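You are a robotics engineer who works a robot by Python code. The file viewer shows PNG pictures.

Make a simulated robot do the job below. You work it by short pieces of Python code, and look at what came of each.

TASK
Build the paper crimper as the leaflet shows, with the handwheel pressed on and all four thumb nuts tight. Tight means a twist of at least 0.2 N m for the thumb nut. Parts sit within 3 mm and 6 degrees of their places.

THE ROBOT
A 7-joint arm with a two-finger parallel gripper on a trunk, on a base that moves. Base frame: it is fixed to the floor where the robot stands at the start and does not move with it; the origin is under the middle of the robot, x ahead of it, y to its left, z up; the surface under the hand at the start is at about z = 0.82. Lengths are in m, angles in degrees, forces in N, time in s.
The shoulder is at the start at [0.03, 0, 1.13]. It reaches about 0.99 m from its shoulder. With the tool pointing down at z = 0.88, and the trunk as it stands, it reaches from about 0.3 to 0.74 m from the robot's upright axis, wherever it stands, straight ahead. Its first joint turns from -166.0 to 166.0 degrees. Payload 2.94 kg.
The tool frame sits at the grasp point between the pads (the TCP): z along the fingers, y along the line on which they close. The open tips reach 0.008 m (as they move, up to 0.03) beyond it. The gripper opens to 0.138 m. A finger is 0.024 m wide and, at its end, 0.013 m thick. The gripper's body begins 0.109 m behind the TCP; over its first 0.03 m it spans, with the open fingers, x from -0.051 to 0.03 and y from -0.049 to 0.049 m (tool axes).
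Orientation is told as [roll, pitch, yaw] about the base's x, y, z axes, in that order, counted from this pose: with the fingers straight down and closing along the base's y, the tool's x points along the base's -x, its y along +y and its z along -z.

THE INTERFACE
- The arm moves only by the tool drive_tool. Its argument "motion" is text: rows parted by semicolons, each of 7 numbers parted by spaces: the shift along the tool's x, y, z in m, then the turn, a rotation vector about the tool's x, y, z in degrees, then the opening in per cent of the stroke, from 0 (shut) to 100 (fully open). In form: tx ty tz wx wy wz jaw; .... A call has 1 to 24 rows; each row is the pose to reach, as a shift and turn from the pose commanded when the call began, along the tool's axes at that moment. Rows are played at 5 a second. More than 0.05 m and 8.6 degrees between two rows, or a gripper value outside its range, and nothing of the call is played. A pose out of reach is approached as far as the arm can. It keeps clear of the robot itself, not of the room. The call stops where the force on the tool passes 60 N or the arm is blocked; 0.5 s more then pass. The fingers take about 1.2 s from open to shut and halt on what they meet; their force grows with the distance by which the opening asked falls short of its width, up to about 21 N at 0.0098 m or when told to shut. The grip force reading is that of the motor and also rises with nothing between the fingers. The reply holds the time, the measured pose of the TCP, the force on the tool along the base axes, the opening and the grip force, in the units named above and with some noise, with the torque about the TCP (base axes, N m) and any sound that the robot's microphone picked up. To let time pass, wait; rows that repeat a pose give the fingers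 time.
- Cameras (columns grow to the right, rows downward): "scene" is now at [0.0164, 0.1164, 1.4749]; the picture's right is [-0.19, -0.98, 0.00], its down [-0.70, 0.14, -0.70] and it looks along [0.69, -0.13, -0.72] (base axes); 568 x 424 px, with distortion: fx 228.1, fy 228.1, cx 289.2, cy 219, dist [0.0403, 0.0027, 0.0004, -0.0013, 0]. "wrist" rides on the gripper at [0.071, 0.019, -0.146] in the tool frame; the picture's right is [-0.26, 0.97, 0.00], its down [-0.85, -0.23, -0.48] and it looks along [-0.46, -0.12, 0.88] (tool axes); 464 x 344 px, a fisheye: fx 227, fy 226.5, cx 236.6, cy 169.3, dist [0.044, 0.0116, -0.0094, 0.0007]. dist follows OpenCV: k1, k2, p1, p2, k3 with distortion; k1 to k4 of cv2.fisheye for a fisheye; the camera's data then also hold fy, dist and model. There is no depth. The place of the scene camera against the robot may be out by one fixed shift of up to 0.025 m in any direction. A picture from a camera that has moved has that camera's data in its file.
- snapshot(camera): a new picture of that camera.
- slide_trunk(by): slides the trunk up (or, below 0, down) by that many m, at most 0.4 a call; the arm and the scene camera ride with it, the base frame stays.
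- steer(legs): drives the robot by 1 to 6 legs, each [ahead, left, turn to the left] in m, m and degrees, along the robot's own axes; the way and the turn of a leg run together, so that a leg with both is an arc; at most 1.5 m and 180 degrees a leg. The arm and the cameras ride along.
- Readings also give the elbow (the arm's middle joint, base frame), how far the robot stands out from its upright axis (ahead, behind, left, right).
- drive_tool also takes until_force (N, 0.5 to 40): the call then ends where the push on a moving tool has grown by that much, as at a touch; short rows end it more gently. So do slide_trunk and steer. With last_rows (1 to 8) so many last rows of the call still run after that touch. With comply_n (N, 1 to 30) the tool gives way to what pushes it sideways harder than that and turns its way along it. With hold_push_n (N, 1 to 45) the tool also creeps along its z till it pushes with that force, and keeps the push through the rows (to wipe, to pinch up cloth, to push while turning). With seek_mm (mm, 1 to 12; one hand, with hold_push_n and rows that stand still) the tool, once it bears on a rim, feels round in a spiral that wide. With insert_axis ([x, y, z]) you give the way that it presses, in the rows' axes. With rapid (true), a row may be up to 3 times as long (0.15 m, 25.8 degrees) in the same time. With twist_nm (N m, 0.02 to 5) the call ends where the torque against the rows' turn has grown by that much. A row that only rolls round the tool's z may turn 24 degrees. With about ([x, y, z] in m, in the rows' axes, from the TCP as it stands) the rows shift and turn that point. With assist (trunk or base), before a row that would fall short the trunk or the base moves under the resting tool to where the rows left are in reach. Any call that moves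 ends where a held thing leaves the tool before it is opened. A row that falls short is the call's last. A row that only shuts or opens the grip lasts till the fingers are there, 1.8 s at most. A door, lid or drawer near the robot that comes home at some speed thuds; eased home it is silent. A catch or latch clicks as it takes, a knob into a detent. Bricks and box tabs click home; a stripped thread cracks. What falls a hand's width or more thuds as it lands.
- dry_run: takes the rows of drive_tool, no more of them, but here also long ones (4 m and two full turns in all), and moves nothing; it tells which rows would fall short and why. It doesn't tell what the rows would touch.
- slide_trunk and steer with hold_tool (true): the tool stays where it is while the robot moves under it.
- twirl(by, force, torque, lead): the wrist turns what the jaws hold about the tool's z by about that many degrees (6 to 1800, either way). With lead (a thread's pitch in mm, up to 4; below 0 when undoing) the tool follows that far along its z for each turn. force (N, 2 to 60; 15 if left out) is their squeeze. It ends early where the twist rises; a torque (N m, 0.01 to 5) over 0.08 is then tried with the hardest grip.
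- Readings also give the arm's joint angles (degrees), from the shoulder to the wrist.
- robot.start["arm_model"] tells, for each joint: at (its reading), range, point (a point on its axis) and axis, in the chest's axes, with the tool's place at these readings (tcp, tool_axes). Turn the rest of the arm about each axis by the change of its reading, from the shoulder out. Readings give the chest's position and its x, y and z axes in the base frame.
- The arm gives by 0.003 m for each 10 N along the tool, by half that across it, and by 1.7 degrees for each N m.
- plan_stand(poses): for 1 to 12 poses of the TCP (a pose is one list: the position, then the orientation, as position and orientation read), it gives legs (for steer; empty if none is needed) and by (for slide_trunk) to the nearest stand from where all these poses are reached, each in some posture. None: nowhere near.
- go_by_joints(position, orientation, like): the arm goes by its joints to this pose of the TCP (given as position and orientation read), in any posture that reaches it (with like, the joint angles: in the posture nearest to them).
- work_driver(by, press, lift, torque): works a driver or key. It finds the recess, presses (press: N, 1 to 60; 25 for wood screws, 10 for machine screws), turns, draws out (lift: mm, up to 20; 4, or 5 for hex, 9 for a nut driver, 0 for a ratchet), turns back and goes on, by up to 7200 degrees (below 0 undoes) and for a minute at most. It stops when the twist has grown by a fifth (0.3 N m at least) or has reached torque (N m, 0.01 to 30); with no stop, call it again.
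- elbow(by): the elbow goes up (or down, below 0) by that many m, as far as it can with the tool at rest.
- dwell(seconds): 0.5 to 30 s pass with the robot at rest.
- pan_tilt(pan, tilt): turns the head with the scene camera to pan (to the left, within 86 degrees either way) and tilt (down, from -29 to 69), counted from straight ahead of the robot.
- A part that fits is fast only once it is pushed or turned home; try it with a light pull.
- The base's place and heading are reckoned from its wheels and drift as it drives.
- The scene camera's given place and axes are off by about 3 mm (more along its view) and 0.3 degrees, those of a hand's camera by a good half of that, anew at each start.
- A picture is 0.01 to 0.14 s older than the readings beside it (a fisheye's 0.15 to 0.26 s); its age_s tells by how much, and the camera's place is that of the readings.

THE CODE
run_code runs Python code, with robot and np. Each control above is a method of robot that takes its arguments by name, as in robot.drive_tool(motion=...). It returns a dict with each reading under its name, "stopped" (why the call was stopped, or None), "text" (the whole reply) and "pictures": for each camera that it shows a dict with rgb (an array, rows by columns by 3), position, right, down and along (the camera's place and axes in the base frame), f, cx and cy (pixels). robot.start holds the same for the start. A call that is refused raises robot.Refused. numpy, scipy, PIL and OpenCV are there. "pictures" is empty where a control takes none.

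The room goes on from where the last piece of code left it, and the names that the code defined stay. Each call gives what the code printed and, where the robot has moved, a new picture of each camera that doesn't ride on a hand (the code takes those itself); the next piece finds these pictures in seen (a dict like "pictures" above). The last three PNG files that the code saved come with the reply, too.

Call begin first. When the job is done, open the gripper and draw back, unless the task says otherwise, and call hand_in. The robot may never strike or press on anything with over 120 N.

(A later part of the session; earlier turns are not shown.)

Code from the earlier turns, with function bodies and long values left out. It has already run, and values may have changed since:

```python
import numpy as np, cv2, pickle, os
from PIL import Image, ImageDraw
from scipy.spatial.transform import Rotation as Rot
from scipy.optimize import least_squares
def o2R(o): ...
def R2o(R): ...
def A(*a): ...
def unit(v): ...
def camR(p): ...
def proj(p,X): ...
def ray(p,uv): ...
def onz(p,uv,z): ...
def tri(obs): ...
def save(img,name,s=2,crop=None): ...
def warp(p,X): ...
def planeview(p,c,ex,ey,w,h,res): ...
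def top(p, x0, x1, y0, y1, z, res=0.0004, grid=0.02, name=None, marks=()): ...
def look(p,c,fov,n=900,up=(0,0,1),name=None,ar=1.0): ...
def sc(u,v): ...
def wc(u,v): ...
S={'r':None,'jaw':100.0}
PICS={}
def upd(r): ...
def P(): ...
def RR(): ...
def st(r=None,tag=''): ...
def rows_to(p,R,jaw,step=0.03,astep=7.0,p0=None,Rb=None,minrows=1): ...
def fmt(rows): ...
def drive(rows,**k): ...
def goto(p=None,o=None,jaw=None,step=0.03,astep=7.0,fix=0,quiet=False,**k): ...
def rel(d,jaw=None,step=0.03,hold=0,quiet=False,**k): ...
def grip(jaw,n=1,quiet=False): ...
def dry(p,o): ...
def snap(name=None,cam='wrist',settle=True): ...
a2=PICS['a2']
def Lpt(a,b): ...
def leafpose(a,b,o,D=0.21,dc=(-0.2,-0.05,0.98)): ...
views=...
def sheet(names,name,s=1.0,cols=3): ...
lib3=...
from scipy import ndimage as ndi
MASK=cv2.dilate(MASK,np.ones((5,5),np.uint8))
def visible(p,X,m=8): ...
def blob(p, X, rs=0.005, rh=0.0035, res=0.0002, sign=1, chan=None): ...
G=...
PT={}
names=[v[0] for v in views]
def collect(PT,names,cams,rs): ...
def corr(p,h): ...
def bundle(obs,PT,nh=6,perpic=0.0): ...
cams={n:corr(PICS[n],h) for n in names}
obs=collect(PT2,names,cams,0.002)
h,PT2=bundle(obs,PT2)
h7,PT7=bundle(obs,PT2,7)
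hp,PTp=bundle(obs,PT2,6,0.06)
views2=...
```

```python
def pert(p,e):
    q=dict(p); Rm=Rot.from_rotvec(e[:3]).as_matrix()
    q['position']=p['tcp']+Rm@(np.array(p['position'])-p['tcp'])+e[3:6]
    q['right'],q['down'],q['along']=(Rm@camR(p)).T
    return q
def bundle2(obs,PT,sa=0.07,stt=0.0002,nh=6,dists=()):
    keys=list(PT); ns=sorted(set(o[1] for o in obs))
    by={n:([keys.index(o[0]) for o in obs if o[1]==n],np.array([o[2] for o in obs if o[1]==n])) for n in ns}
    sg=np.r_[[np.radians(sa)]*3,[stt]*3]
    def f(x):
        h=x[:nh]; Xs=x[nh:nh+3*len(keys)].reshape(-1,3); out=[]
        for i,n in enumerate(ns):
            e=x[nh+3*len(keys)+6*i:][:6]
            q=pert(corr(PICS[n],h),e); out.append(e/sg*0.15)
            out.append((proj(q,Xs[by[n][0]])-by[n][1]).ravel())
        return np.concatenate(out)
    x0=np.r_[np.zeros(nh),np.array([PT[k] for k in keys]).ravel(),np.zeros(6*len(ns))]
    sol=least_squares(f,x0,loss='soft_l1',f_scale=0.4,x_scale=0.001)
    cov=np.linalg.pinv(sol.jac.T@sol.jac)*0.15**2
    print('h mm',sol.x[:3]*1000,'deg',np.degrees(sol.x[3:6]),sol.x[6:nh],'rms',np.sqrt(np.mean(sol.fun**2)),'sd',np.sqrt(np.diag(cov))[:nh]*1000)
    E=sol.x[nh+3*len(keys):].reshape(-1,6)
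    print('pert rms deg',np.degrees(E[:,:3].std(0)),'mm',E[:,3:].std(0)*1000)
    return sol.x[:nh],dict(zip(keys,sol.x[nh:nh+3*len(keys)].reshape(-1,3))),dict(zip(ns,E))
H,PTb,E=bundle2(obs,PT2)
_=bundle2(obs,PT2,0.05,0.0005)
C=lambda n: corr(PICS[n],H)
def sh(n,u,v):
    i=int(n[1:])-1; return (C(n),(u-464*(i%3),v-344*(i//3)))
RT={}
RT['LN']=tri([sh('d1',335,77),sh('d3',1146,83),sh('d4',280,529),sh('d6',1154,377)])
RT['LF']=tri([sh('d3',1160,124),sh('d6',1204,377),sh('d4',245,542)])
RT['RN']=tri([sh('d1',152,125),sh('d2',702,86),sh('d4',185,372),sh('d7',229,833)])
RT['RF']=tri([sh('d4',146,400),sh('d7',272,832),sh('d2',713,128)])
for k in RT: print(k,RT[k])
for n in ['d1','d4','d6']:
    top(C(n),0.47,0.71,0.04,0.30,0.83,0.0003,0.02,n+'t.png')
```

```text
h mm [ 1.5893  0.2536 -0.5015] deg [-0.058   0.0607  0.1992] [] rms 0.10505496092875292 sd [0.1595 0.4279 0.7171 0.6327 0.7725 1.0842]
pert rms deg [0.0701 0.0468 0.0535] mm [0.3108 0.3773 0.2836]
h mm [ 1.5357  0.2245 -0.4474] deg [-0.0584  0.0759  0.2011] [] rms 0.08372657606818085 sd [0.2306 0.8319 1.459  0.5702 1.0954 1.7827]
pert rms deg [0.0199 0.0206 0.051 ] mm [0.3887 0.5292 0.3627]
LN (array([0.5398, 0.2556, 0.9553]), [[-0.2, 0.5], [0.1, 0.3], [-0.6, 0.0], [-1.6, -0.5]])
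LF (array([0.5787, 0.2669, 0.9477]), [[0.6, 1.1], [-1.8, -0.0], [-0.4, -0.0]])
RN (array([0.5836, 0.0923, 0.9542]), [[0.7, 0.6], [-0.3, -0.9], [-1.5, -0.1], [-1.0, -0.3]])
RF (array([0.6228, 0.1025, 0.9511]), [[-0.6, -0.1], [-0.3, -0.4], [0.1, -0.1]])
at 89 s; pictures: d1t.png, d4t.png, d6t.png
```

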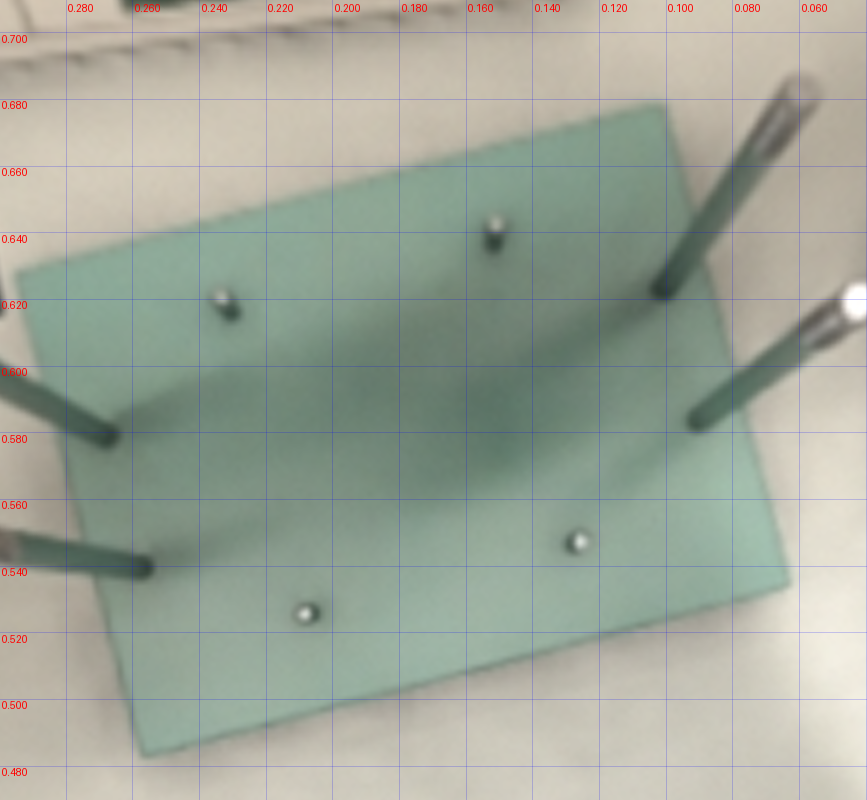

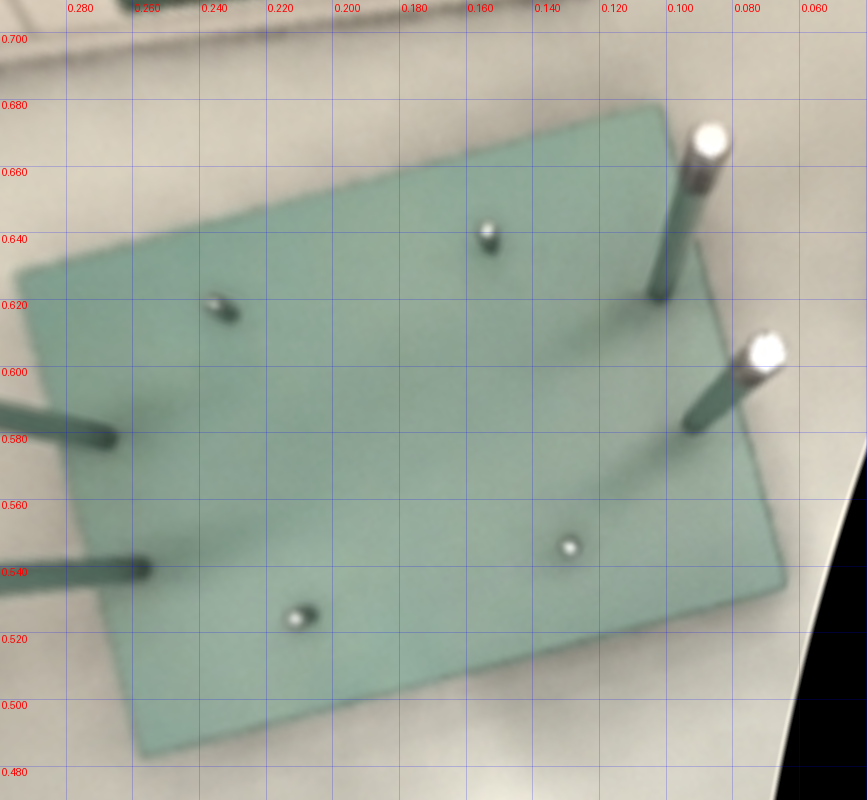

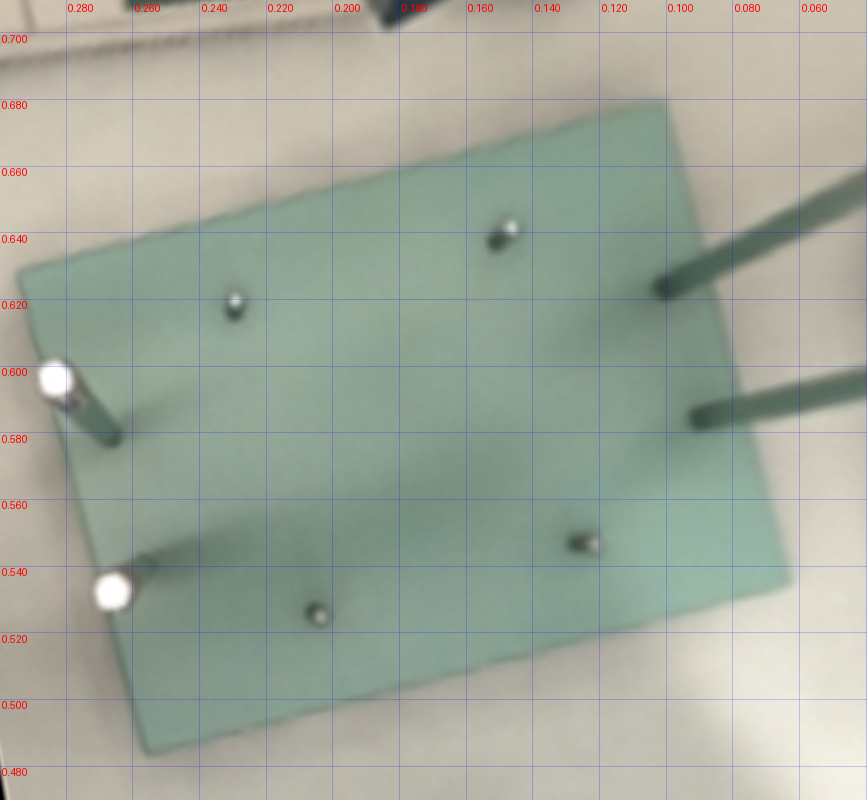

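```python
n2=[v[0] for v in views2]
PP={k:np.r_[RT[k][0][:2],0.953] for k in RT}
PP.update({'pLN':A(0.5255,0.207,0.844),'pRN':A(0.546,0.1275,0.844),'pLF':A(0.616,0.230,0.844),'pRF':A(0.637,0.152,0.844)})
for it in range(2):
  ob2=[]
  for k in PP:
    for n in n2:
        p=C(n)
        if visible(p,PP[k]):
            rod=k[0]!='p'
            b=blob(p,PP[k],0.002,0.003 if rod else 0.0016,0.0001,sign=-1)
            if b:
                val=warp(p,b['X'][None,None,:])[0,0].mean()
                if (rod and val>245) or (not rod and val>170): ob2.append((k,n,b['uv'],b['dia']))
    o=[(C(n),uv) for kk,n,uv,d in ob2 if kk==k]
    if len(o)>1:
        X,e=tri(o); 
        if it: print(k,[n for kk,n,uv,d in ob2 if kk==k],X,e,[round(d*1000,1) for kk,n,uv,d in ob2 if kk==k])
        if len(o)>2: PP[k]=X
# plate edges
def edgepts(p,a,b,z,hw=0.004,n=14,fn=None):
    a=np.r_[a[:2],z];b=np.r_[b[:2],z]; d=unit(b-a); nr=A(-d[1],d[0],0); out=[]
    for s in np.linspace(0.08,0.92,n):
        c=a+(b-a)*s
        if not visible(p,c,4): continue
        im=planeview(p,c,nr,d,2*hw,0.003,0.0001).astype(float)
        g=fn(im).mean(0); dg=np.abs(np.gradient(ndi.gaussian_filter1d(g,4))); i=dg[5:-5].argmax()+5
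        out.append(c+nr*((i+.5)*0.0001-hw))
    return np.array(out)
ims=[]
for n in ['d8','d9','d1']:
    ims.append(look(C(n),PP['RN']-A(0,0,0.02),30,500))
Image.fromarray(np.hstack(ims)).save('x.png')
```

```text
LN ['d1', 'd3', 'd6'] [0.5399 0.2558 0.9564] [[-0.1, 0.4], [0.5, 0.3], [-0.9, 0.2]] [np.float64(5.9), np.float64(6.0), np.float64(6.2)]
RN ['d1', 'd4'] [0.5825 0.0925 0.9574] [[-0.0, -0.1], [-0.1, 0.1]] [np.float64(6.3), np.float64(6.5)]
RF ['d4', 'd7'] [0.6222 0.1021 0.9534] [[-0.2, -0.0], [-0.1, -0.1]] [np.float64(5.8), np.float64(6.5)]
pLN ['d1', 'd2', 'd3', 'd4', 'd5', 'd7', 'd8'] [0.5263 0.2059 0.8512] [[-0.1, 0.4], [-0.5, -0.3], [1.0, 0.0], [-0.2, 0.1], [1.2, 0.2], [0.2, 0.5], [-0.5, 0.6]] [np.float64(3.2), np.float64(3.3), np.float64(3.3), np.float64(3.3), np.float64(3.7), np.float64(3.3), np.float64(3.3)]
pRN ['d1', 'd2', 'd4', 'd5', 'd7', 'd8', 'd9'] [0.5465 0.1291 0.8508] [[0.6, 0.3], [-0.4, -0.3], [-0.4, 0.3], [1.1, -0.1], [0.4, 0.3], [-0.1, 0.2], [-0.1, 0.0]] [np.float64(3.4), np.float64(3.2), np.float64(3.3), np.float64(3.4), np.float64(3.3), np.float64(3.3), np.float64(3.6)]
pLF ['d6', 'd7'] [0.6145 0.23   0.8531] [[-0.5, -0.0], [0.5, 0.0]] [np.float64(3.3), np.float64(3.2)]
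pRF ['d2', 'd4', 'd6', 'd7'] [0.6356 0.1525 0.8501] [[-0.0, -0.2], [-0.0, 0.4], [-0.4, -0.2], [0.4, 0.6]] [np.float64(3.3), np.float64(3.4), np.float64(3.3), np.float64(3.3)]
at 89 s; pictures: x.png
```

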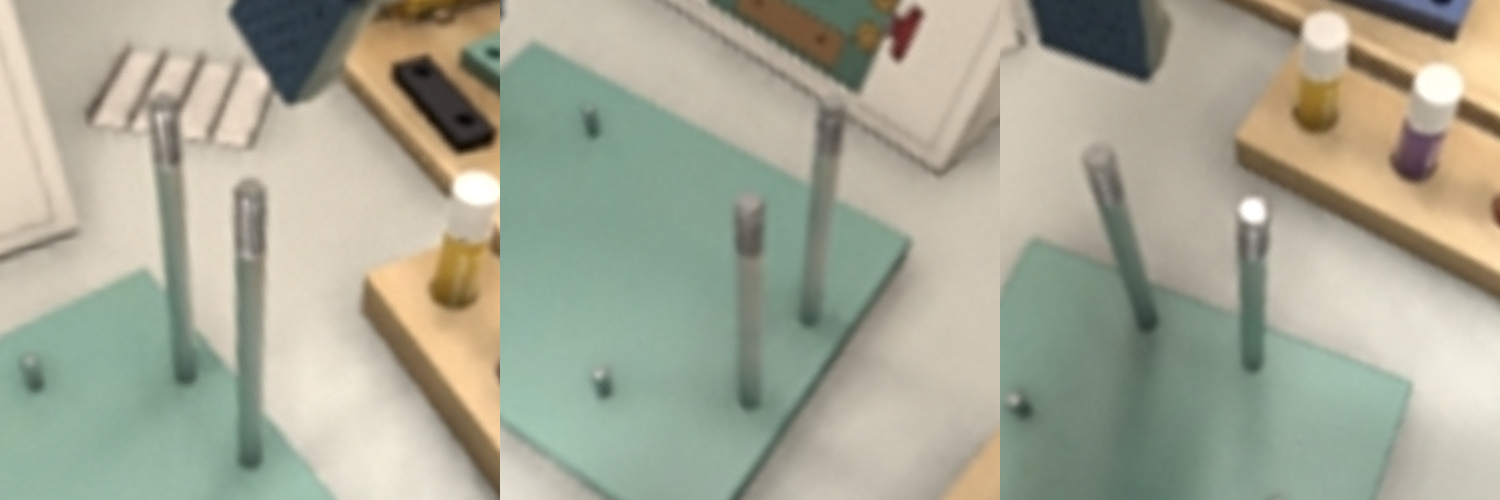

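```python
goto([0.50,0.03,1.03],[0,0,0],quiet=True)
goto([0.46,0.08,1.03],[0,0,90],quiet=True)
for j in (100,50,30,18,0):
    r=grip(j,2); p=snap('g%d'%j); print(j,p['w'])
sheet(['g100','g50','g30','g18','g0'],'sh.png',1.0)
save(PICS['g18']['rgb'],'g18.png',4,(130,60,380,290)); save(PICS['g0']['rgb'],'g0.png',4,(130,60,380,290))
```

```text
grip t 93.8 p [0.4595, 0.0804, 1.0306] o [0.1, 0.1, 89.8] F [-0.8, 0.2, 0.9] T [0.0, 0.01, -0.03] w 0.1381 g 0.0 stop: None
   > mean force: [-0.22, -0.03, -0.17]
100 0.1381
grip t 95.5 p [0.4595, 0.0804, 1.0305] o [0.1, 0.1, 89.8] F [0.9, -0.9, -0.1] T [0.04, 0.0, 0.01] w 0.069 g 0.0 stop: None
   > mean force: [-0.1, -0.05, -0.23]
50 0.069
grip t 97.0 p [0.4595, 0.0804, 1.0306] o [0.1, 0.1, 89.8] F [-0.4, -0.6, 0.4] T [-0.01, -0.03, 0.01] w 0.0415 g 0.0 stop: None
   > mean force: [0.11, 0.06, 0.15]
30 0.0415
grip t 98.3 p [0.4595, 0.0804, 1.0305] o [0.1, 0.1, 89.8] F [-0.3, -0.4, -0.5] T [0.01, 0.02, -0.02] w 0.0243 g 0.2 stop: None
   > mean force: [0.09, 0.32, 0.12]
18 0.0243
grip t 99.7 p [0.4595, 0.0804, 1.0306] o [0.1, 0.1, 89.8] F [0.0, 0.3, 1.0] T [-0.04, 0.01, 0.02] w 0.0 g 15.3 stop: None
   > mean force: [0.09, -0.19, 0.25]
0 0.0
at 100 s; pictures: scene, sh.png, g18.png, g0.png
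```

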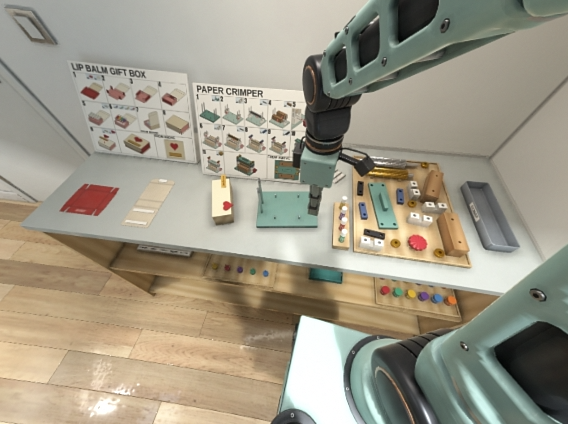

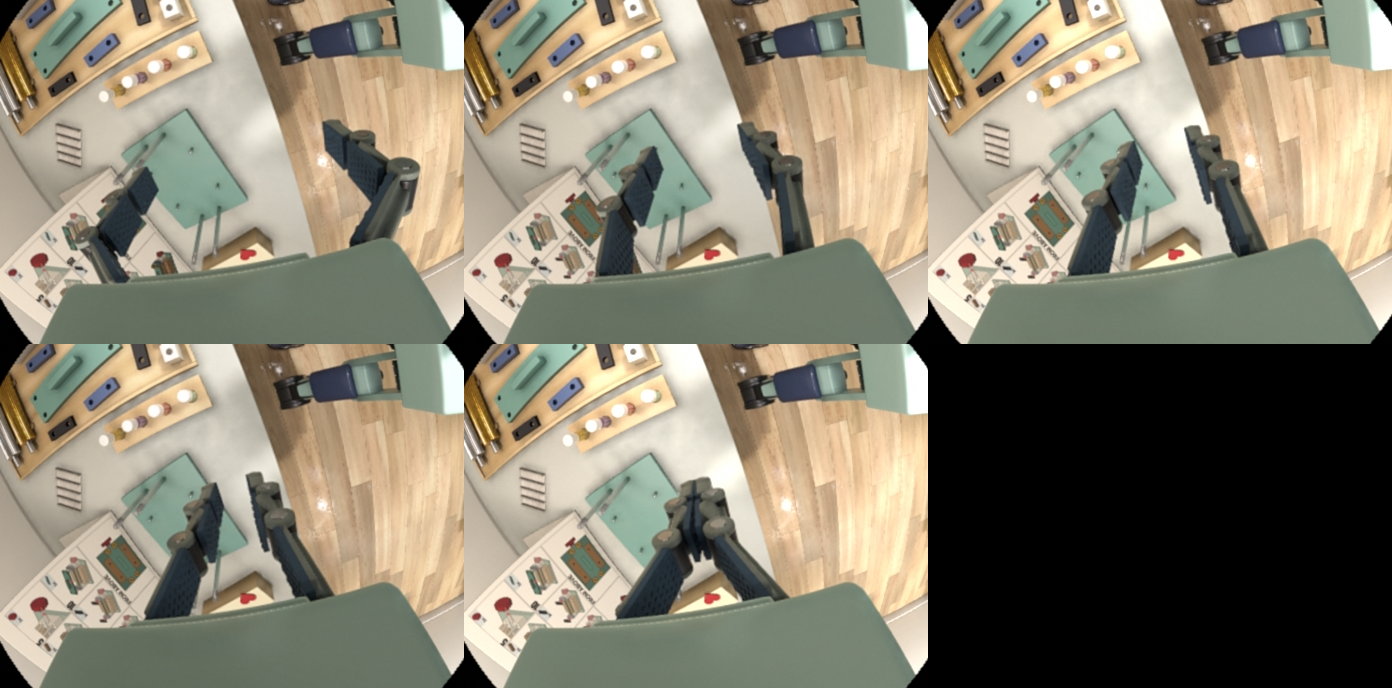

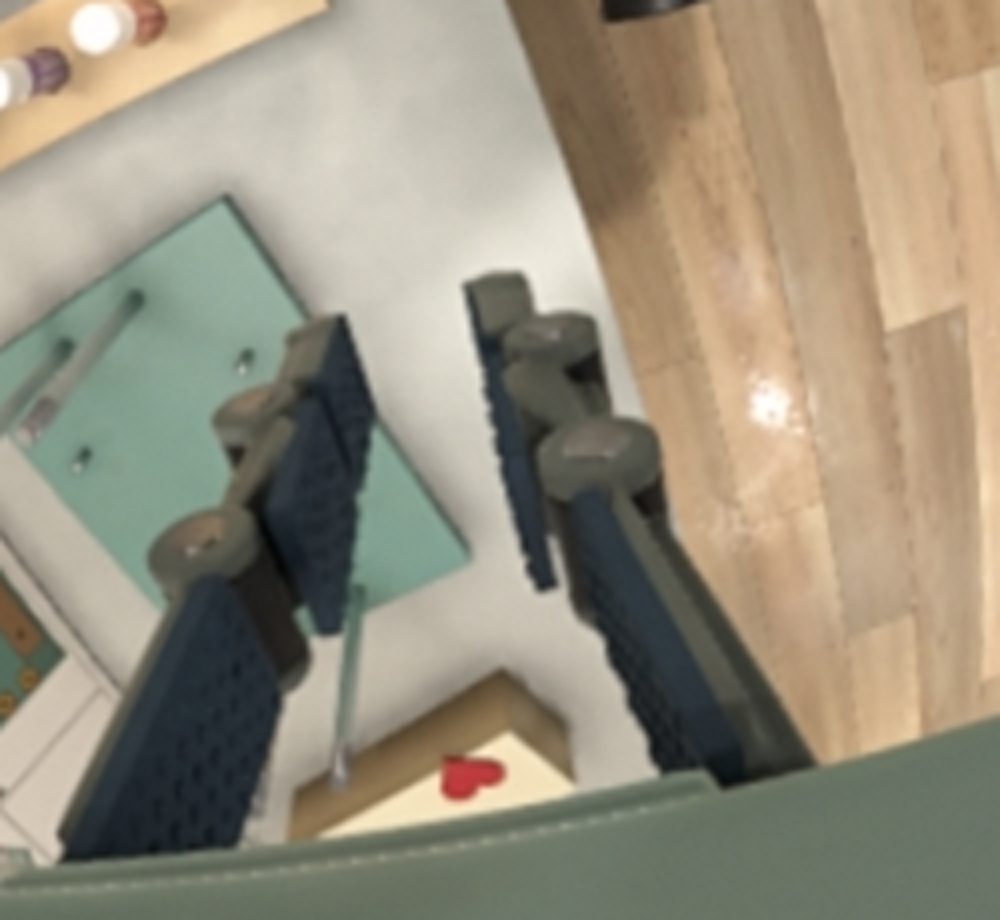

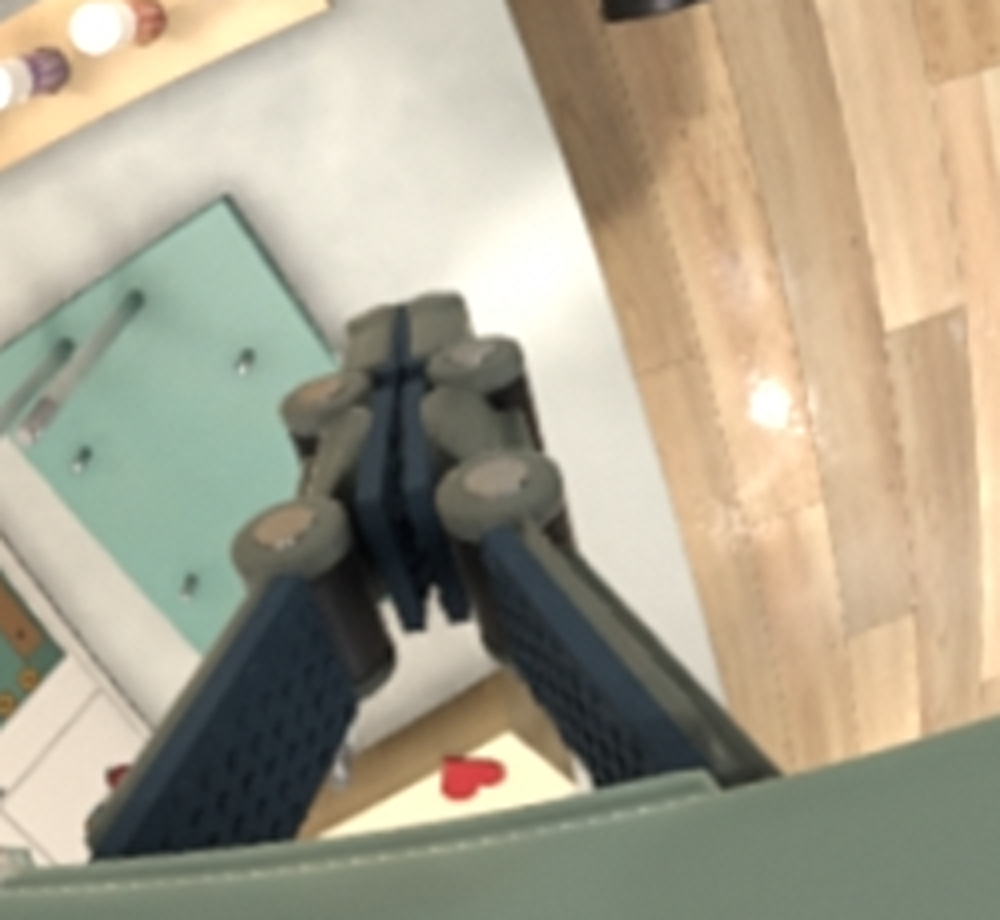

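```python
goto([0.46,0.06,0.875],[0,0,90],jaw=2)
for j in (2,18,29,40):
    grip(j,2,quiet=True)
    goto([0.46,0.06,0.858],[0,0,90],quiet=True)
    r=rel([0,0,-0.02],step=0.001,until_force=3)
    r=upd(robot.dwell(seconds=0.5)); print(j,r['position'],r['mean force'],r['gripper_width'])
    rel([0,0,0.012],quiet=True)
def totool(p,uv,x=None,y=None,z=None):
    d=p['R'].T@ray(p,uv)[0]; c=p['R'].T@(p['position']-p['tcp'])
    i,v=(0,x) if x is not None else ((1,y) if y is not None else (2,z))
    return c+d*(v-c[i])/d[i]
g=corr(PICS['g18'],H)
f4=lambda u,v:((u+.5)/4-.5+130,(v+.5)/4-.5+60)
for uv in [(345,316),(376,412),(358,478),(320,385),(338,633)]: print(uv,totool(g,f4(*uv),y=-0.01215))
```

```text
t 101.8 p [0.4586, 0.0597, 0.8749] o [0.1, 0.1, 89.8] F [0.1, -0.4, 0.2] T [0.03, -0.03, -0.02] w 0.0018 g 0.1 stop: None
 t 105.7 p [0.4615, 0.0611, 0.8459] o [0.2, -0.4, 90.3] F [-0.6, -0.1, 0.5] T [0.0, 0.0, 0.01] w 0.0014 g 0.0 stop: stopped in row 12: the force on the tool changed by as much as was asked; the commanded pose now lies on the row's line, as far along as the tool got
2 [0.4615, 0.0611, 0.8459] [-0.19, -0.05, 0.74] 0.0014
 t 111.1 p [0.4592, 0.0591, 0.8496] o [0.0, 0.2, 89.8] F [-0.4, 0.5, 0.3] T [-0.03, -0.01, 0.01] w 0.0248 g 0.0 stop: stopped in row 11: the force on the tool changed by as much as was asked; the commanded pose now lies on the row's line, as far along as the tool got
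18 [0.4593, 0.0591, 0.8496] [0.24, -0.25, 0.25] 0.0248
 t 116.1 p [0.4612, 0.0604, 0.8495] o [0.0, 0.2, 90.3] F [0.4, 0.1, 0.1] T [0.04, 0.0, -0.01] w 0.0401 g 0.0 stop: stopped in row 11: the force on the tool changed by as much as was asked; the commanded pose now lies on the row's line, as far along as the tool got
29 [0.4612, 0.0604, 0.8495] [-0.11, 0.05, 0.04] 0.0401
 t 121.5 p [0.4619, 0.0598, 0.8495] o [0.0, 0.1, 89.8] F [1.0, -0.2, 0.3] T [-0.04, -0.02, 0.01] w 0.0548 g 0.1 stop: stopped in row 13: the force on the tool changed by as much as was asked; the commanded pose now lies on the row's line, as far along as the tool got
40 [0.4619, 0.0598, 0.8495] [0.45, -0.03, 0.21] 0.0548
(345, 316) [ 0.0135 -0.0122  0.0253]
(376, 412) [-0.0086 -0.0122  0.024 ]
(358, 478) [-0.0034 -0.0122 -0.0115]
(320, 385) [ 0.0166 -0.0122 -0.0143]
(338, 633) [-0.0029 -0.0122 -0.0534]
at 123 s; pictures: scene
```

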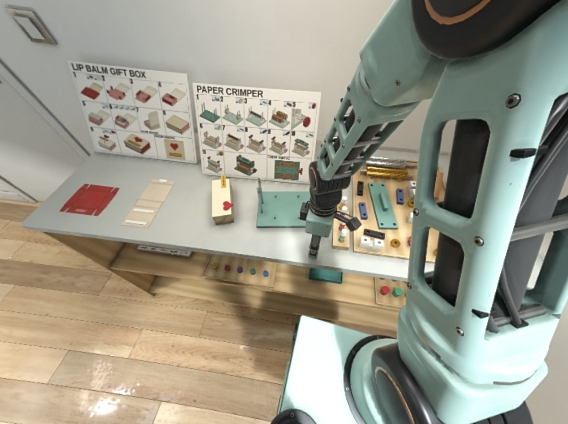

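```python
goto([0.46,0.06,0.99],[0,0,90],quiet=True)
goto([0.55,0.12,1.01],[0,0,15],quiet=True)
p0=P(); print(p0,S['r']['orientation'])
for ax in range(3):
    out=[]
    for sgn in [1]*5+[-1]*10+[1]*5:
        d=np.zeros(3); d[ax]=0.0005*sgn
        r=drive([list(RR().T@d)+[0,0,0,S['jaw']]]); out.append(np.r_[(P()-p0)*1000,r['orientation']])
    print(ax); print(np.round(np.array(out).T,1))
```

```text
[0.5508 0.1176 1.0104] [-0.2, 0.5, 14.6]
0
[[ 1.3  1.3 -1.  -1.   0.9  0.8  0.8 -0.3 -0.3 -1.1 -1.1 -1.1 -2.4 -3.1 -3.1 -3.1 -2.9 -2.6 -1.8 -1.6]
 [ 0.3  0.3  0.1  0.1  0.6  0.5  0.6  0.2  0.3 -0.6 -0.6 -0.6 -0.4  0.   0.   0.   1.3  0.1 -0.3  0.3]
 [-0.4 -0.4  1.7  1.8  1.2  1.3  1.3  0.7  0.7  2.1  2.1  2.   0.8  0.7  1.1  1.1 -0.1 -0.3 -0.2  0.2]
 [-0.1 -0.1 -0.1 -0.1 -0.1 -0.1 -0.1 -0.1 -0.1 -0.1 -0.1 -0.1 -0.1 -0.1 -0.1 -0.1 -0.1 -0.1 -0.1 -0.1]
 [ 0.3  0.3  0.3  0.3  0.3  0.3  0.3  0.3  0.4  0.2  0.4  0.4  0.2  0.2  0.4  0.4  0.4  0.4  0.4  0.4]
 [14.7 14.7 14.7 14.7 14.7 14.7 14.7 14.6 14.7 14.7 14.7 14.7 14.7 14.7 14.7 14.7 14.7 14.7 14.7 14.7]]
1
[[-1.8 -1.8 -2.4 -1.5 -1.5 -1.5 -0.7 -0.7 -0.8 -0.6 -0.5 -0.6 -1.5 -1.   0.  -2.6 -1.3 -0.7 -1.1 -0.9]
 [ 0.4  0.5  1.5  1.8  1.8  1.7  1.7  1.6  1.7  0.1  0.   0.1 -0.2 -2.  -2.7 -1.8 -1.4 -0.5 -0.2 -0.8]
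 [ 0.2  0.1  0.8  0.7  0.7  0.7 -0.4 -0.3 -0.3  1.4  1.3  1.3  0.6  0.6 -0.9  0.4  1.5  1.8  1.3  0. ]
 [-0.1 -0.1 -0.1 -0.1 -0.1 -0.1 -0.1 -0.1 -0.1  0.   0.  -0.2 -0.2 -0.2 -0.2 -0.2 -0.2 -0.2 -0.2 -0.2]
 [ 0.4  0.4  0.3  0.4  0.4  0.4  0.4  0.4  0.4  0.2  0.2  0.4  0.4  0.4  0.4  0.4  0.4  0.4  0.4  0.4]
 [14.7 14.7 14.7 14.7 14.7 14.7 14.7 14.7 14.7 14.6 14.6 14.7 14.7 14.7 14.7 14.7 14.7 14.7 14.7 14.7]]
2
[[-1.5 -1.5 -1.2 -1.2 -0.8 -1.3 -0.5 -0.4 -2.4 -2.5 -1.2 -1.3 -1.8 -1.8 -1.9 -2.  -1.1 -1.  -3.4 -3.4]
 [ 0.7  0.8  0.7  0.7  1.   0.9  0.2  1.3  0.3  0.3 -1.7 -0.7  0.9  1.   1.3  1.3  1.   1.  -0.4 -0.4]
 [ 2.2  2.2  2.1  2.   3.5  3.   2.4  1.1  0.8  0.7  0.9 -0.1 -0.2 -0.2 -0.6 -0.7 -0.3 -0.3  0.5  0.5]
 [-0.1 -0.1 -0.1 -0.1 -0.1 -0.1 -0.2 -0.2 -0.2 -0.2 -0.2 -0.2 -0.2 -0.2 -0.2 -0.2 -0.2 -0.2 -0.2 -0.2]
 [ 0.3  0.4  0.4  0.4  0.3  0.3  0.4  0.4  0.4  0.4  0.4  0.4  0.4  0.4  0.4  0.4  0.4  0.4  0.4  0.4]
 [14.7 14.6 14.6 14.6 14.7 14.7 14.7 14.7 14.7 14.7 14.7 14.7 14.7 14.7 14.7 14.7 14.7 14.7 14.7 14.7]]
at 151 s; pictures: scene
```

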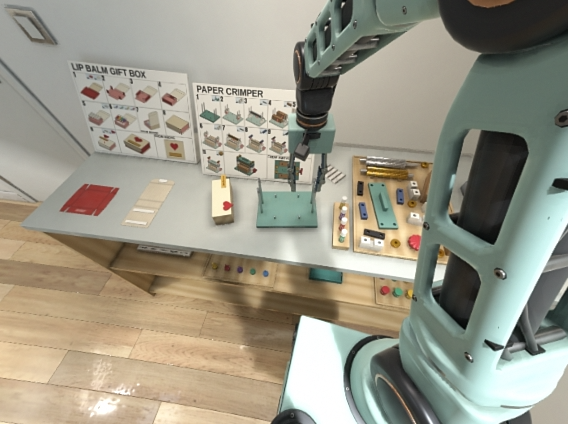

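```python
PT=PTb
def CE(n): return pert(C(n),E[n]) if n in E else C(n)
mid=lambda a: (PT[a+'1']+PT[a+'2'])/2
rows=[]
for a,ns in [('A',['c1','c6','c7','c9']),('B',['c2','c4','c6','c12']),('C',['c3','c4','c5','c9']),('D',['c3','c5','c9','c10'])]:
    row=[]
    for n in ns:
        p=CE(n); X=mid(a)-A(0,0,0.012); d=np.linalg.norm(X-p['position'])
        row.append(look(p,X,np.degrees(0.10/d),320))
    rows.append(np.hstack(row))
Image.fromarray(np.vstack(rows)).save('x.png')
top(CE('c2'),0.48,0.72,-0.38,-0.12,0.8727,0.00025,0.02,'t1.png')
top(CE('c3'),0.66,0.93,-0.36,-0.10,0.8727,0.00025,0.02,'t2.png');
```

```text
at 151 s; pictures: x.png, t1.png, t2.png
```

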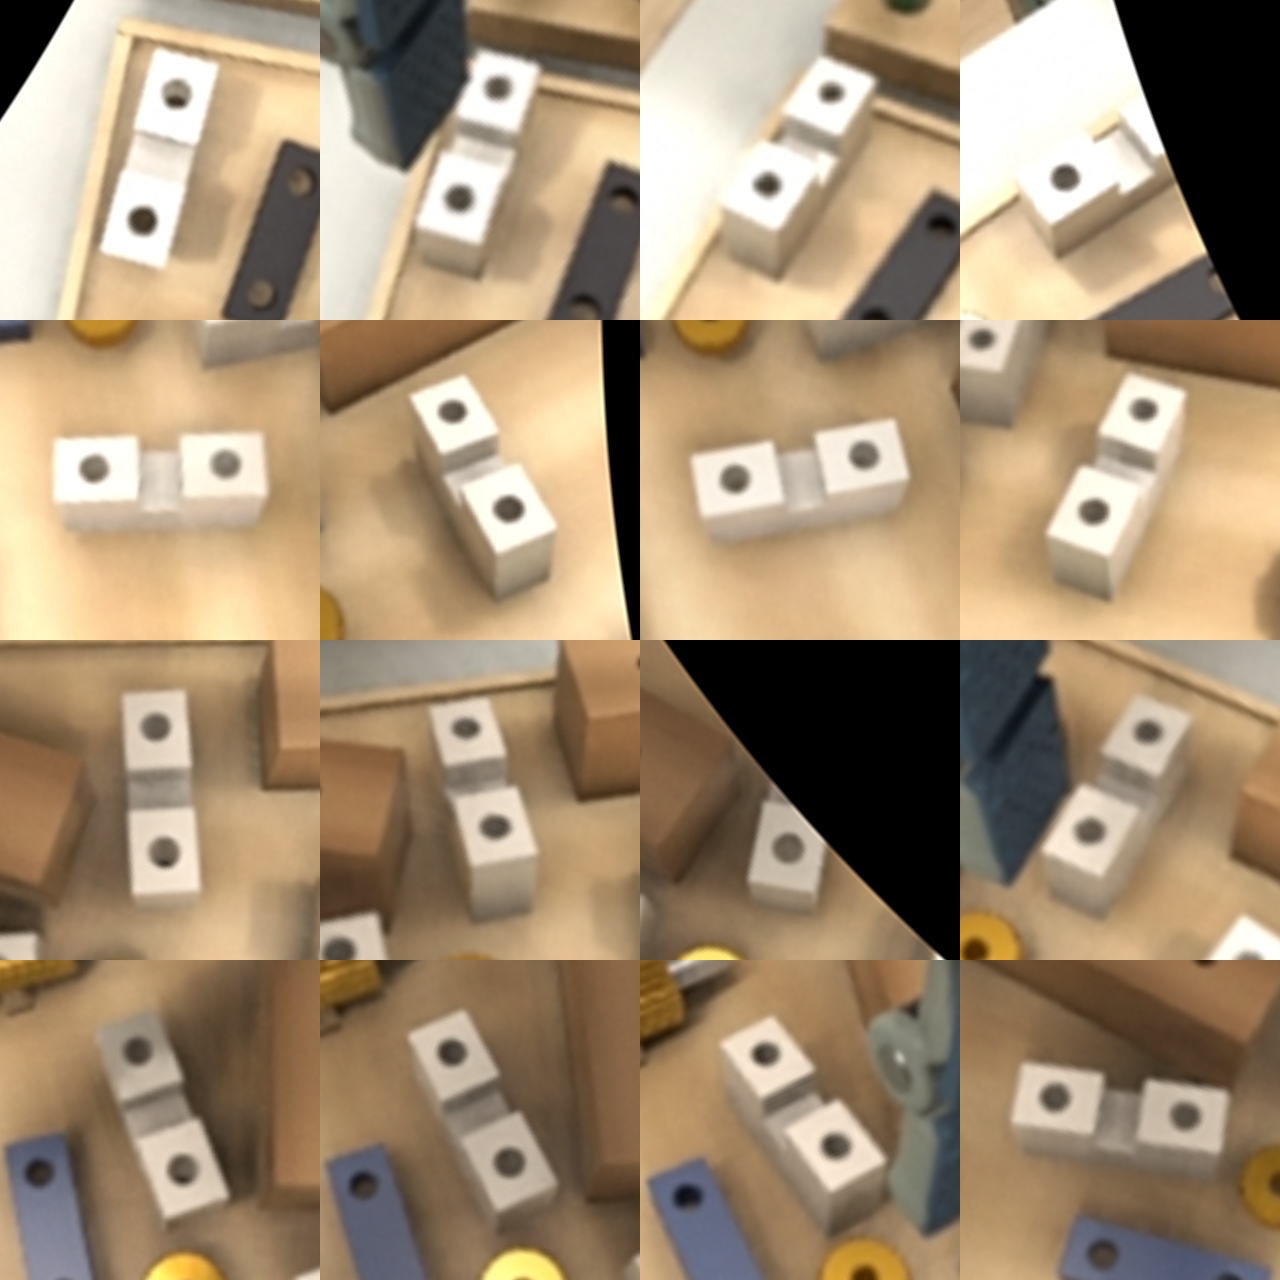

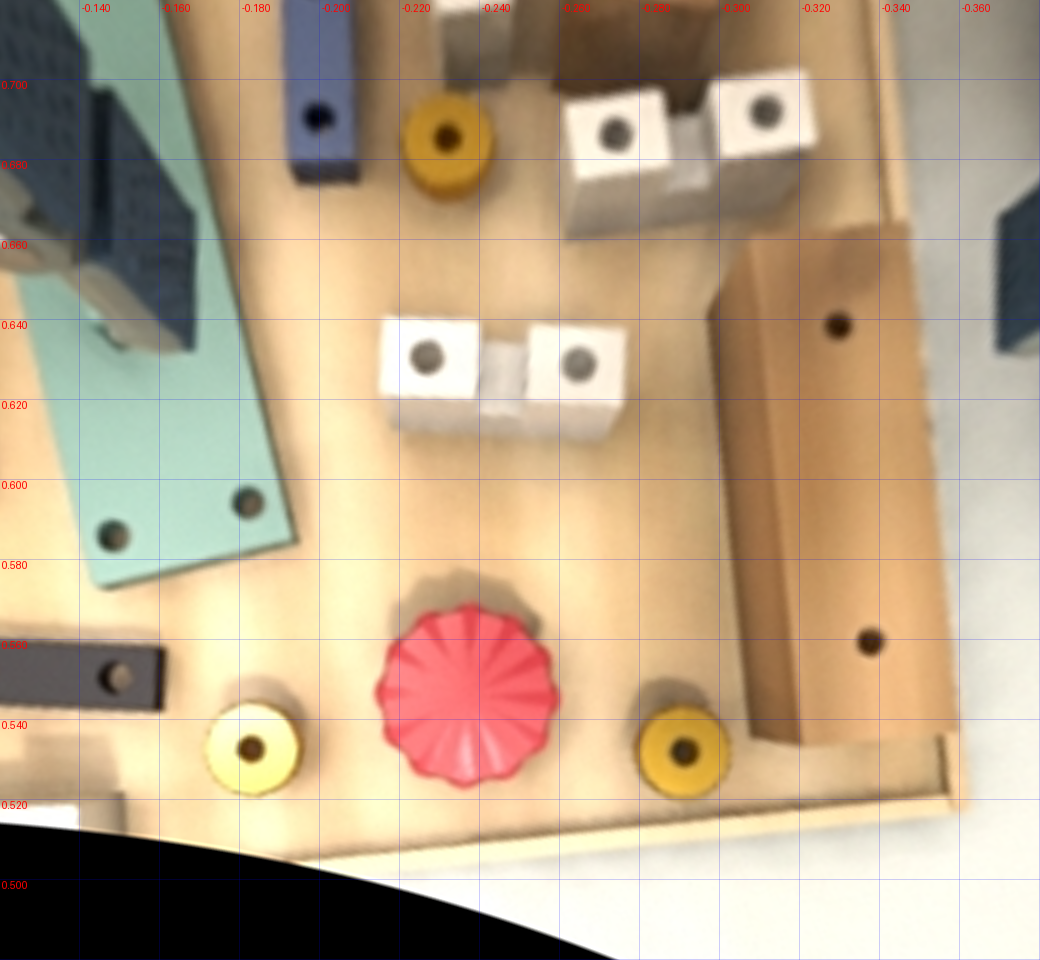

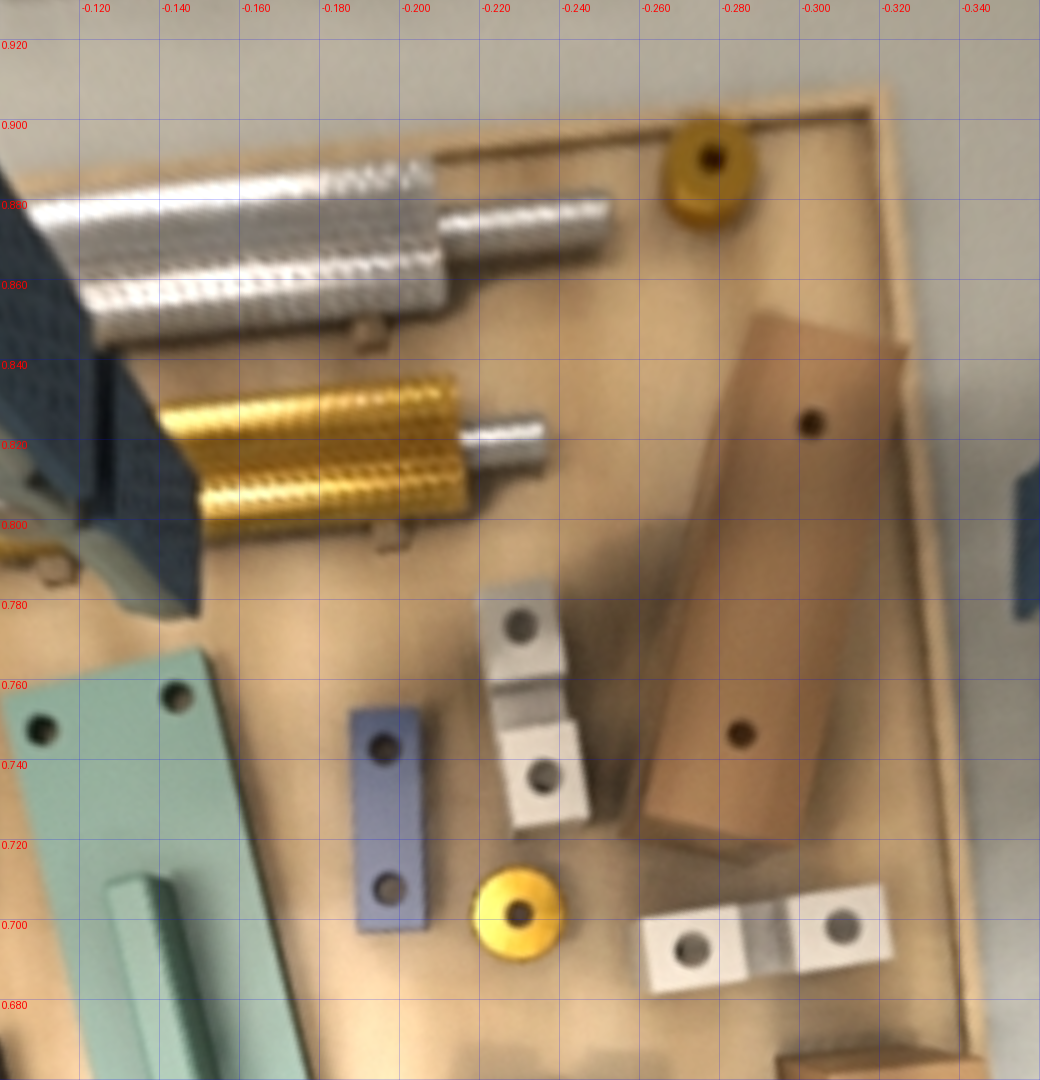

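```python
lib4=r'''
def Rm(w): return Rot.from_rotvec(np.array(w,float),degrees=True).as_matrix()
def sync(p,o):
    r=upd(robot.go_by_joints(position=[float(v) for v in p],orientation=[float(v) for v in o],like=S['r']['joint angles']))
    S['cp']=np.array(p,float); S['cR']=o2R(o); return r
def err():
    return (P()-S['cp'])*1000, Rot.from_matrix(RR()@S['cR'].T).as_rotvec(degrees=True)
def drive(rows,learn=0.0,**k):
    cp,cR=S['cp'].copy(),S['cR'].copy()
    r=robot.drive_tool(motion=fmt(rows),**k); upd(r); S['jaw']=rows[-1][6]
    L=np.array(rows[-1],float)
    if r['stopped'] or any(x in k for x in ('hold_push_n','comply_n','seek_mm','last_rows')):
        d=cR@L[:3]; n=np.linalg.norm(d)
        if any(x in k for x in ('hold_push_n','comply_n','seek_mm')):
            S['cp']=P(); S['cR']=cR@Rm(L[3:6]) if not r['stopped'] or np.linalg.norm(L[3:6])<1e-6 else RR()
        elif n>1e-4 and np.linalg.norm(L[3:6])<3:
            s=(P()-cp)@d/n**2; S['cp']=cp+d*s; S['cR']=cR@Rm(L[3:6]*np.clip(s,0,1))
        else:
            S['cp']=P(); S['cR']=RR()
    else:
        S['cp']=cp+cR@L[:3]; S['cR']=cR@Rm(L[3:6])
        if learn:
            e,w=err(); S['cp']=S['cp']+learn*e/1000; S['cR']=Rm(learn*w)@S['cR']
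    return r
def toR(o): return np.array(o) if np.ndim(o)==2 else o2R(o)
def goto(p=None,o=None,jaw=None,step=0.03,astep=8.0,quiet=False,hold=0,learn=0.0,**k):
    p=S['cp'].copy() if p is None else np.array(p,float)
    R=S['cR'].copy() if o is None else toR(o)
    jaw=S['jaw'] if jaw is None else jaw
    while True:
        rows=rows_to(p,R,jaw,step,astep,S['cp'],S['cR']); rows+=[rows[-1]]*hold
        r=drive(rows[:24],learn=learn,**k)
        if len(rows)<=24 or r['stopped']: break
    if not quiet or r['stopped']: st(r)
    return r
def rel(d,**k): return goto(S['cp']+np.array(d,float),None,**k)
def dry(p,o):
    rows=rows_to(p,toR(o),S['jaw'],0.1,20,S['cp'],S['cR'])
    print(robot.dry_run(motion=fmt(rows))['text'])
def J(w): return float(np.clip(w/0.1381*100,0,100))
def tipz(w): return 0.030-(0.0656-np.sqrt(0.0656**2-(w/2-0.020)**2))
def meanF(s=0.6):
    r=upd(robot.dwell(seconds=s)); return np.array(r['mean force'])
'''
open('/workdir/lib4.py','w').write(lib4); exec(lib4)
r=sync([0.55,0.05,1.01],[0,0,15]); st(r); print(err())
rng=np.random.default_rng(0); es=[]
for i in range(10):
    goto(A(0.55,0.05,1.02)+rng.uniform(-0.02,0.02,3),[0,0,15+rng.uniform(-5,5)],quiet=True); e0=np.r_[err()]
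    upd(robot.dwell(seconds=0.5)); es.append(np.r_[e0,np.r_[err()]])
es=np.array(es); print(es.round(1)); print(es.mean(0).round(2),es.std(0).round(2))
```

```text
 t 151.9 p [0.5507, 0.0498, 1.0097] o [-0.1, -0.1, 14.7] F [0.8, 0.0, -0.1] T [0.0, 0.01, -0.02] w 0.0548 g 0.0 stop: None
(array([ 0.7, -0.2, -0.3]), array([-0.071 , -0.1223, -0.3001]))
[[ 0.6  1.  -0.1 -0.1 -0.   0.1  0.8  1.3  0.2 -0.1 -0.1  0.1]
 [ 1.8  2.8 -1.1 -0.  -0.2  0.3  1.6  2.3 -1.3 -0.  -0.2  0.2]
 [-0.4  1.4 -0.4 -0.1 -0.  -0.2 -0.3  1.4 -0.5 -0.1  0.1 -0.2]
 [-0.2  0.8 -1.7 -0.   0.2  0.  -0.2  0.9 -1.7 -0.1  0.2  0. ]
 [ 0.6 -0.1 -2.2 -0.1  0.1 -0.1  0.8  0.2 -2.1  0.   0.  -0.1]
 [-0.1  0.9 -1.4  0.1 -0.2  0.   0.1  1.2 -1.4  0.  -0.1  0. ]
 [ 0.8 -0.5 -0.3 -0.1  0.2  0.2  1.  -0.5 -0.5  0.   0.   0.2]
 [ 1.1  0.4  0.3  0.2 -0.  -0.2  0.9  0.3  0.4  0.1 -0.1 -0.2]
 [ 2.3  0.3  0.4  0.  -0.2  0.2  2.3  0.2  0.5  0.1 -0.1  0.2]
 [ 2.4 -1.4  1.6  0.1  0.1 -0.3  2.5 -1.3  1.7  0.1  0.  -0.3]]
[ 0.87  0.56 -0.49 -0.01 -0.01  0.01  0.93  0.6  -0.47 -0.   -0.03 -0.  ] [0.96 1.07 1.07 0.1  0.15 0.19 0.91 0.98 1.12 0.09 0.11 0.18]
at 164 s; pictures: scene
```

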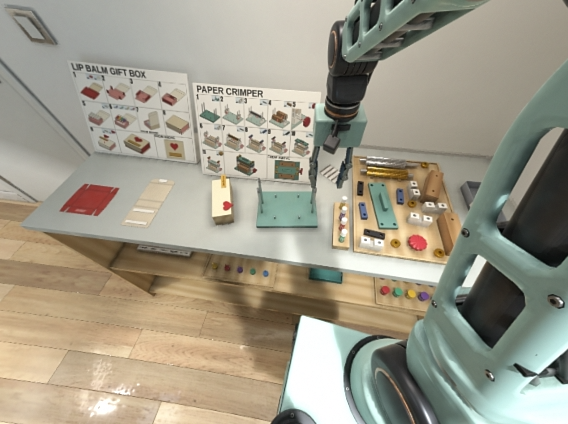

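```python
lib5=r'''
def precise(p,o=None,tol=0.0005,ztol=0.002,n=14,atol=0.35,verbose=True):
    p=np.array(p,float); R=S['cR'].copy() if o is None else toR(o)
    if np.linalg.norm(S['cp']-p)>0.003 or Rot.from_matrix(S['cR'].T@R).magnitude()>0.01: goto(p,R,quiet=True,step=0.015)
    for i in range(n):
        e=P()-p; w=Rot.from_matrix(RR()@R.T).as_rotvec(degrees=True)
        if np.hypot(e[0],e[1])<tol and abs(e[2])<ztol and np.abs(w).max()<atol: break
        t=S['cp']-0.6*e; t=p+np.clip(t-p,-0.0025,0.0025)
        wc_=Rot.from_matrix(S['cR']@R.T).as_rotvec(degrees=True)-0.5*w*(np.abs(w)>0.2); wc_=np.clip(wc_,-0.5,0.5)
        goto(t,Rm(wc_)@R,quiet=True)
        if S['r']['stopped']: break
    if verbose: print('precise',i,'err mm',((P()-p)*1000).round(1),Rot.from_matrix(RR()@R.T).as_rotvec(degrees=True).round(1))
def cs(name=None): return corr(snap(name),H)
def yawof(a,b,near):
    d=np.array(b)-np.array(a); y=np.degrees(np.arctan2(d[1],d[0]))
    return y+180*np.round((near-y)/180)
def inT(p,X): return p['R'].T@(np.array(X)-p['tcp'])
def fromT(p,x): return p['tcp']+p['R']@np.array(x,float)
def toolview(p,z,x0=-0.05,x1=0.05,y0=-0.04,y1=0.04,res=0.0001,marks=(),name=None,grid=0.01):
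    # plane at tool z; picture down = tool +x (camera side), picture right = tool -y
    c=fromT(p,[(x0+x1)/2,(y0+y1)/2,z]); im=planeview(p,c,-p['R'][:,1],p['R'][:,0],y1-y0,x1-x0,res)
    I=Image.fromarray(im); D=ImageDraw.Draw(I,'RGBA')
    for x in np.arange(np.ceil(x0/grid-1e-6)*grid,x1,grid):
        v=(x-x0)/res-.5; D.line([(0,v),(I.size[0],v)],fill=(0,0,255,50)); D.text((2,v),'%.0f'%(x*1000),fill=(255,0,0,255))
    for y in np.arange(np.ceil(y0/grid-1e-6)*grid,y1,grid):
        u=(y1-y)/res-.5; D.line([(u,0),(u,I.size[1])],fill=(0,0,255,50)); D.text((u+2,2),'%.0f'%(y*1000),fill=(255,0,0,255))
    for m in marks:
        u=(y1-m[1])/res-.5;v=(m[0]-x0)/res-.5; r=(m[2] if len(m)>2 else 0.001)/res
        D.ellipse([u-r,v-r,u+r,v+r],outline=(255,0,255,255))
    if name: I.save(name)
    return np.array(I)
def hcat(ims,name):
    h=max(i.shape[0] for i in ims)
    Image.fromarray(np.hstack([np.pad(i,((0,h-i.shape[0]),(0,4),(0,0))) for i in ims])).save(name)
PC=A(0.5808,0.1793,0.832); PY=14.8
def PL(a,b,z):
    # a: away from the robot, b: to the left, in the plate's axes
    c,s=np.cos(np.radians(PY)),np.sin(np.radians(PY)); return A(PC[0]+a*c-b*s,PC[1]+a*s+b*c,z)
'''
open('/workdir/lib5.py','w').write(lib5); exec(lib5)
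m=mid('A'); ya=yawof(PT['A1'],PT['A2'],90); print(m,ya)
goto([m[0],m[1],1.0],[0,0,ya],jaw=J(0.036),quiet=True)
goto([m[0],m[1],0.91],quiet=True)
p=cs('pa')
for k in ('A1','A2'):
    b=blob(p,PT[k],0.003,0.004); print(k,(b['X']-PT[k])*1000,b['dia'])
toolview(p,inT(p,m)[2],name='t.png'); save(p['rgb'],'w.png',2)
```

```text
[ 0.506  -0.1029  0.8623] 92.16273337694781
A1 [-0.4998 -0.5422  0.    ] 0.008763170487071911
A2 [-0.4513 -0.2412  0.    ] 0.008889770633526245
at 168 s; pictures: scene, t.png, w.png
```

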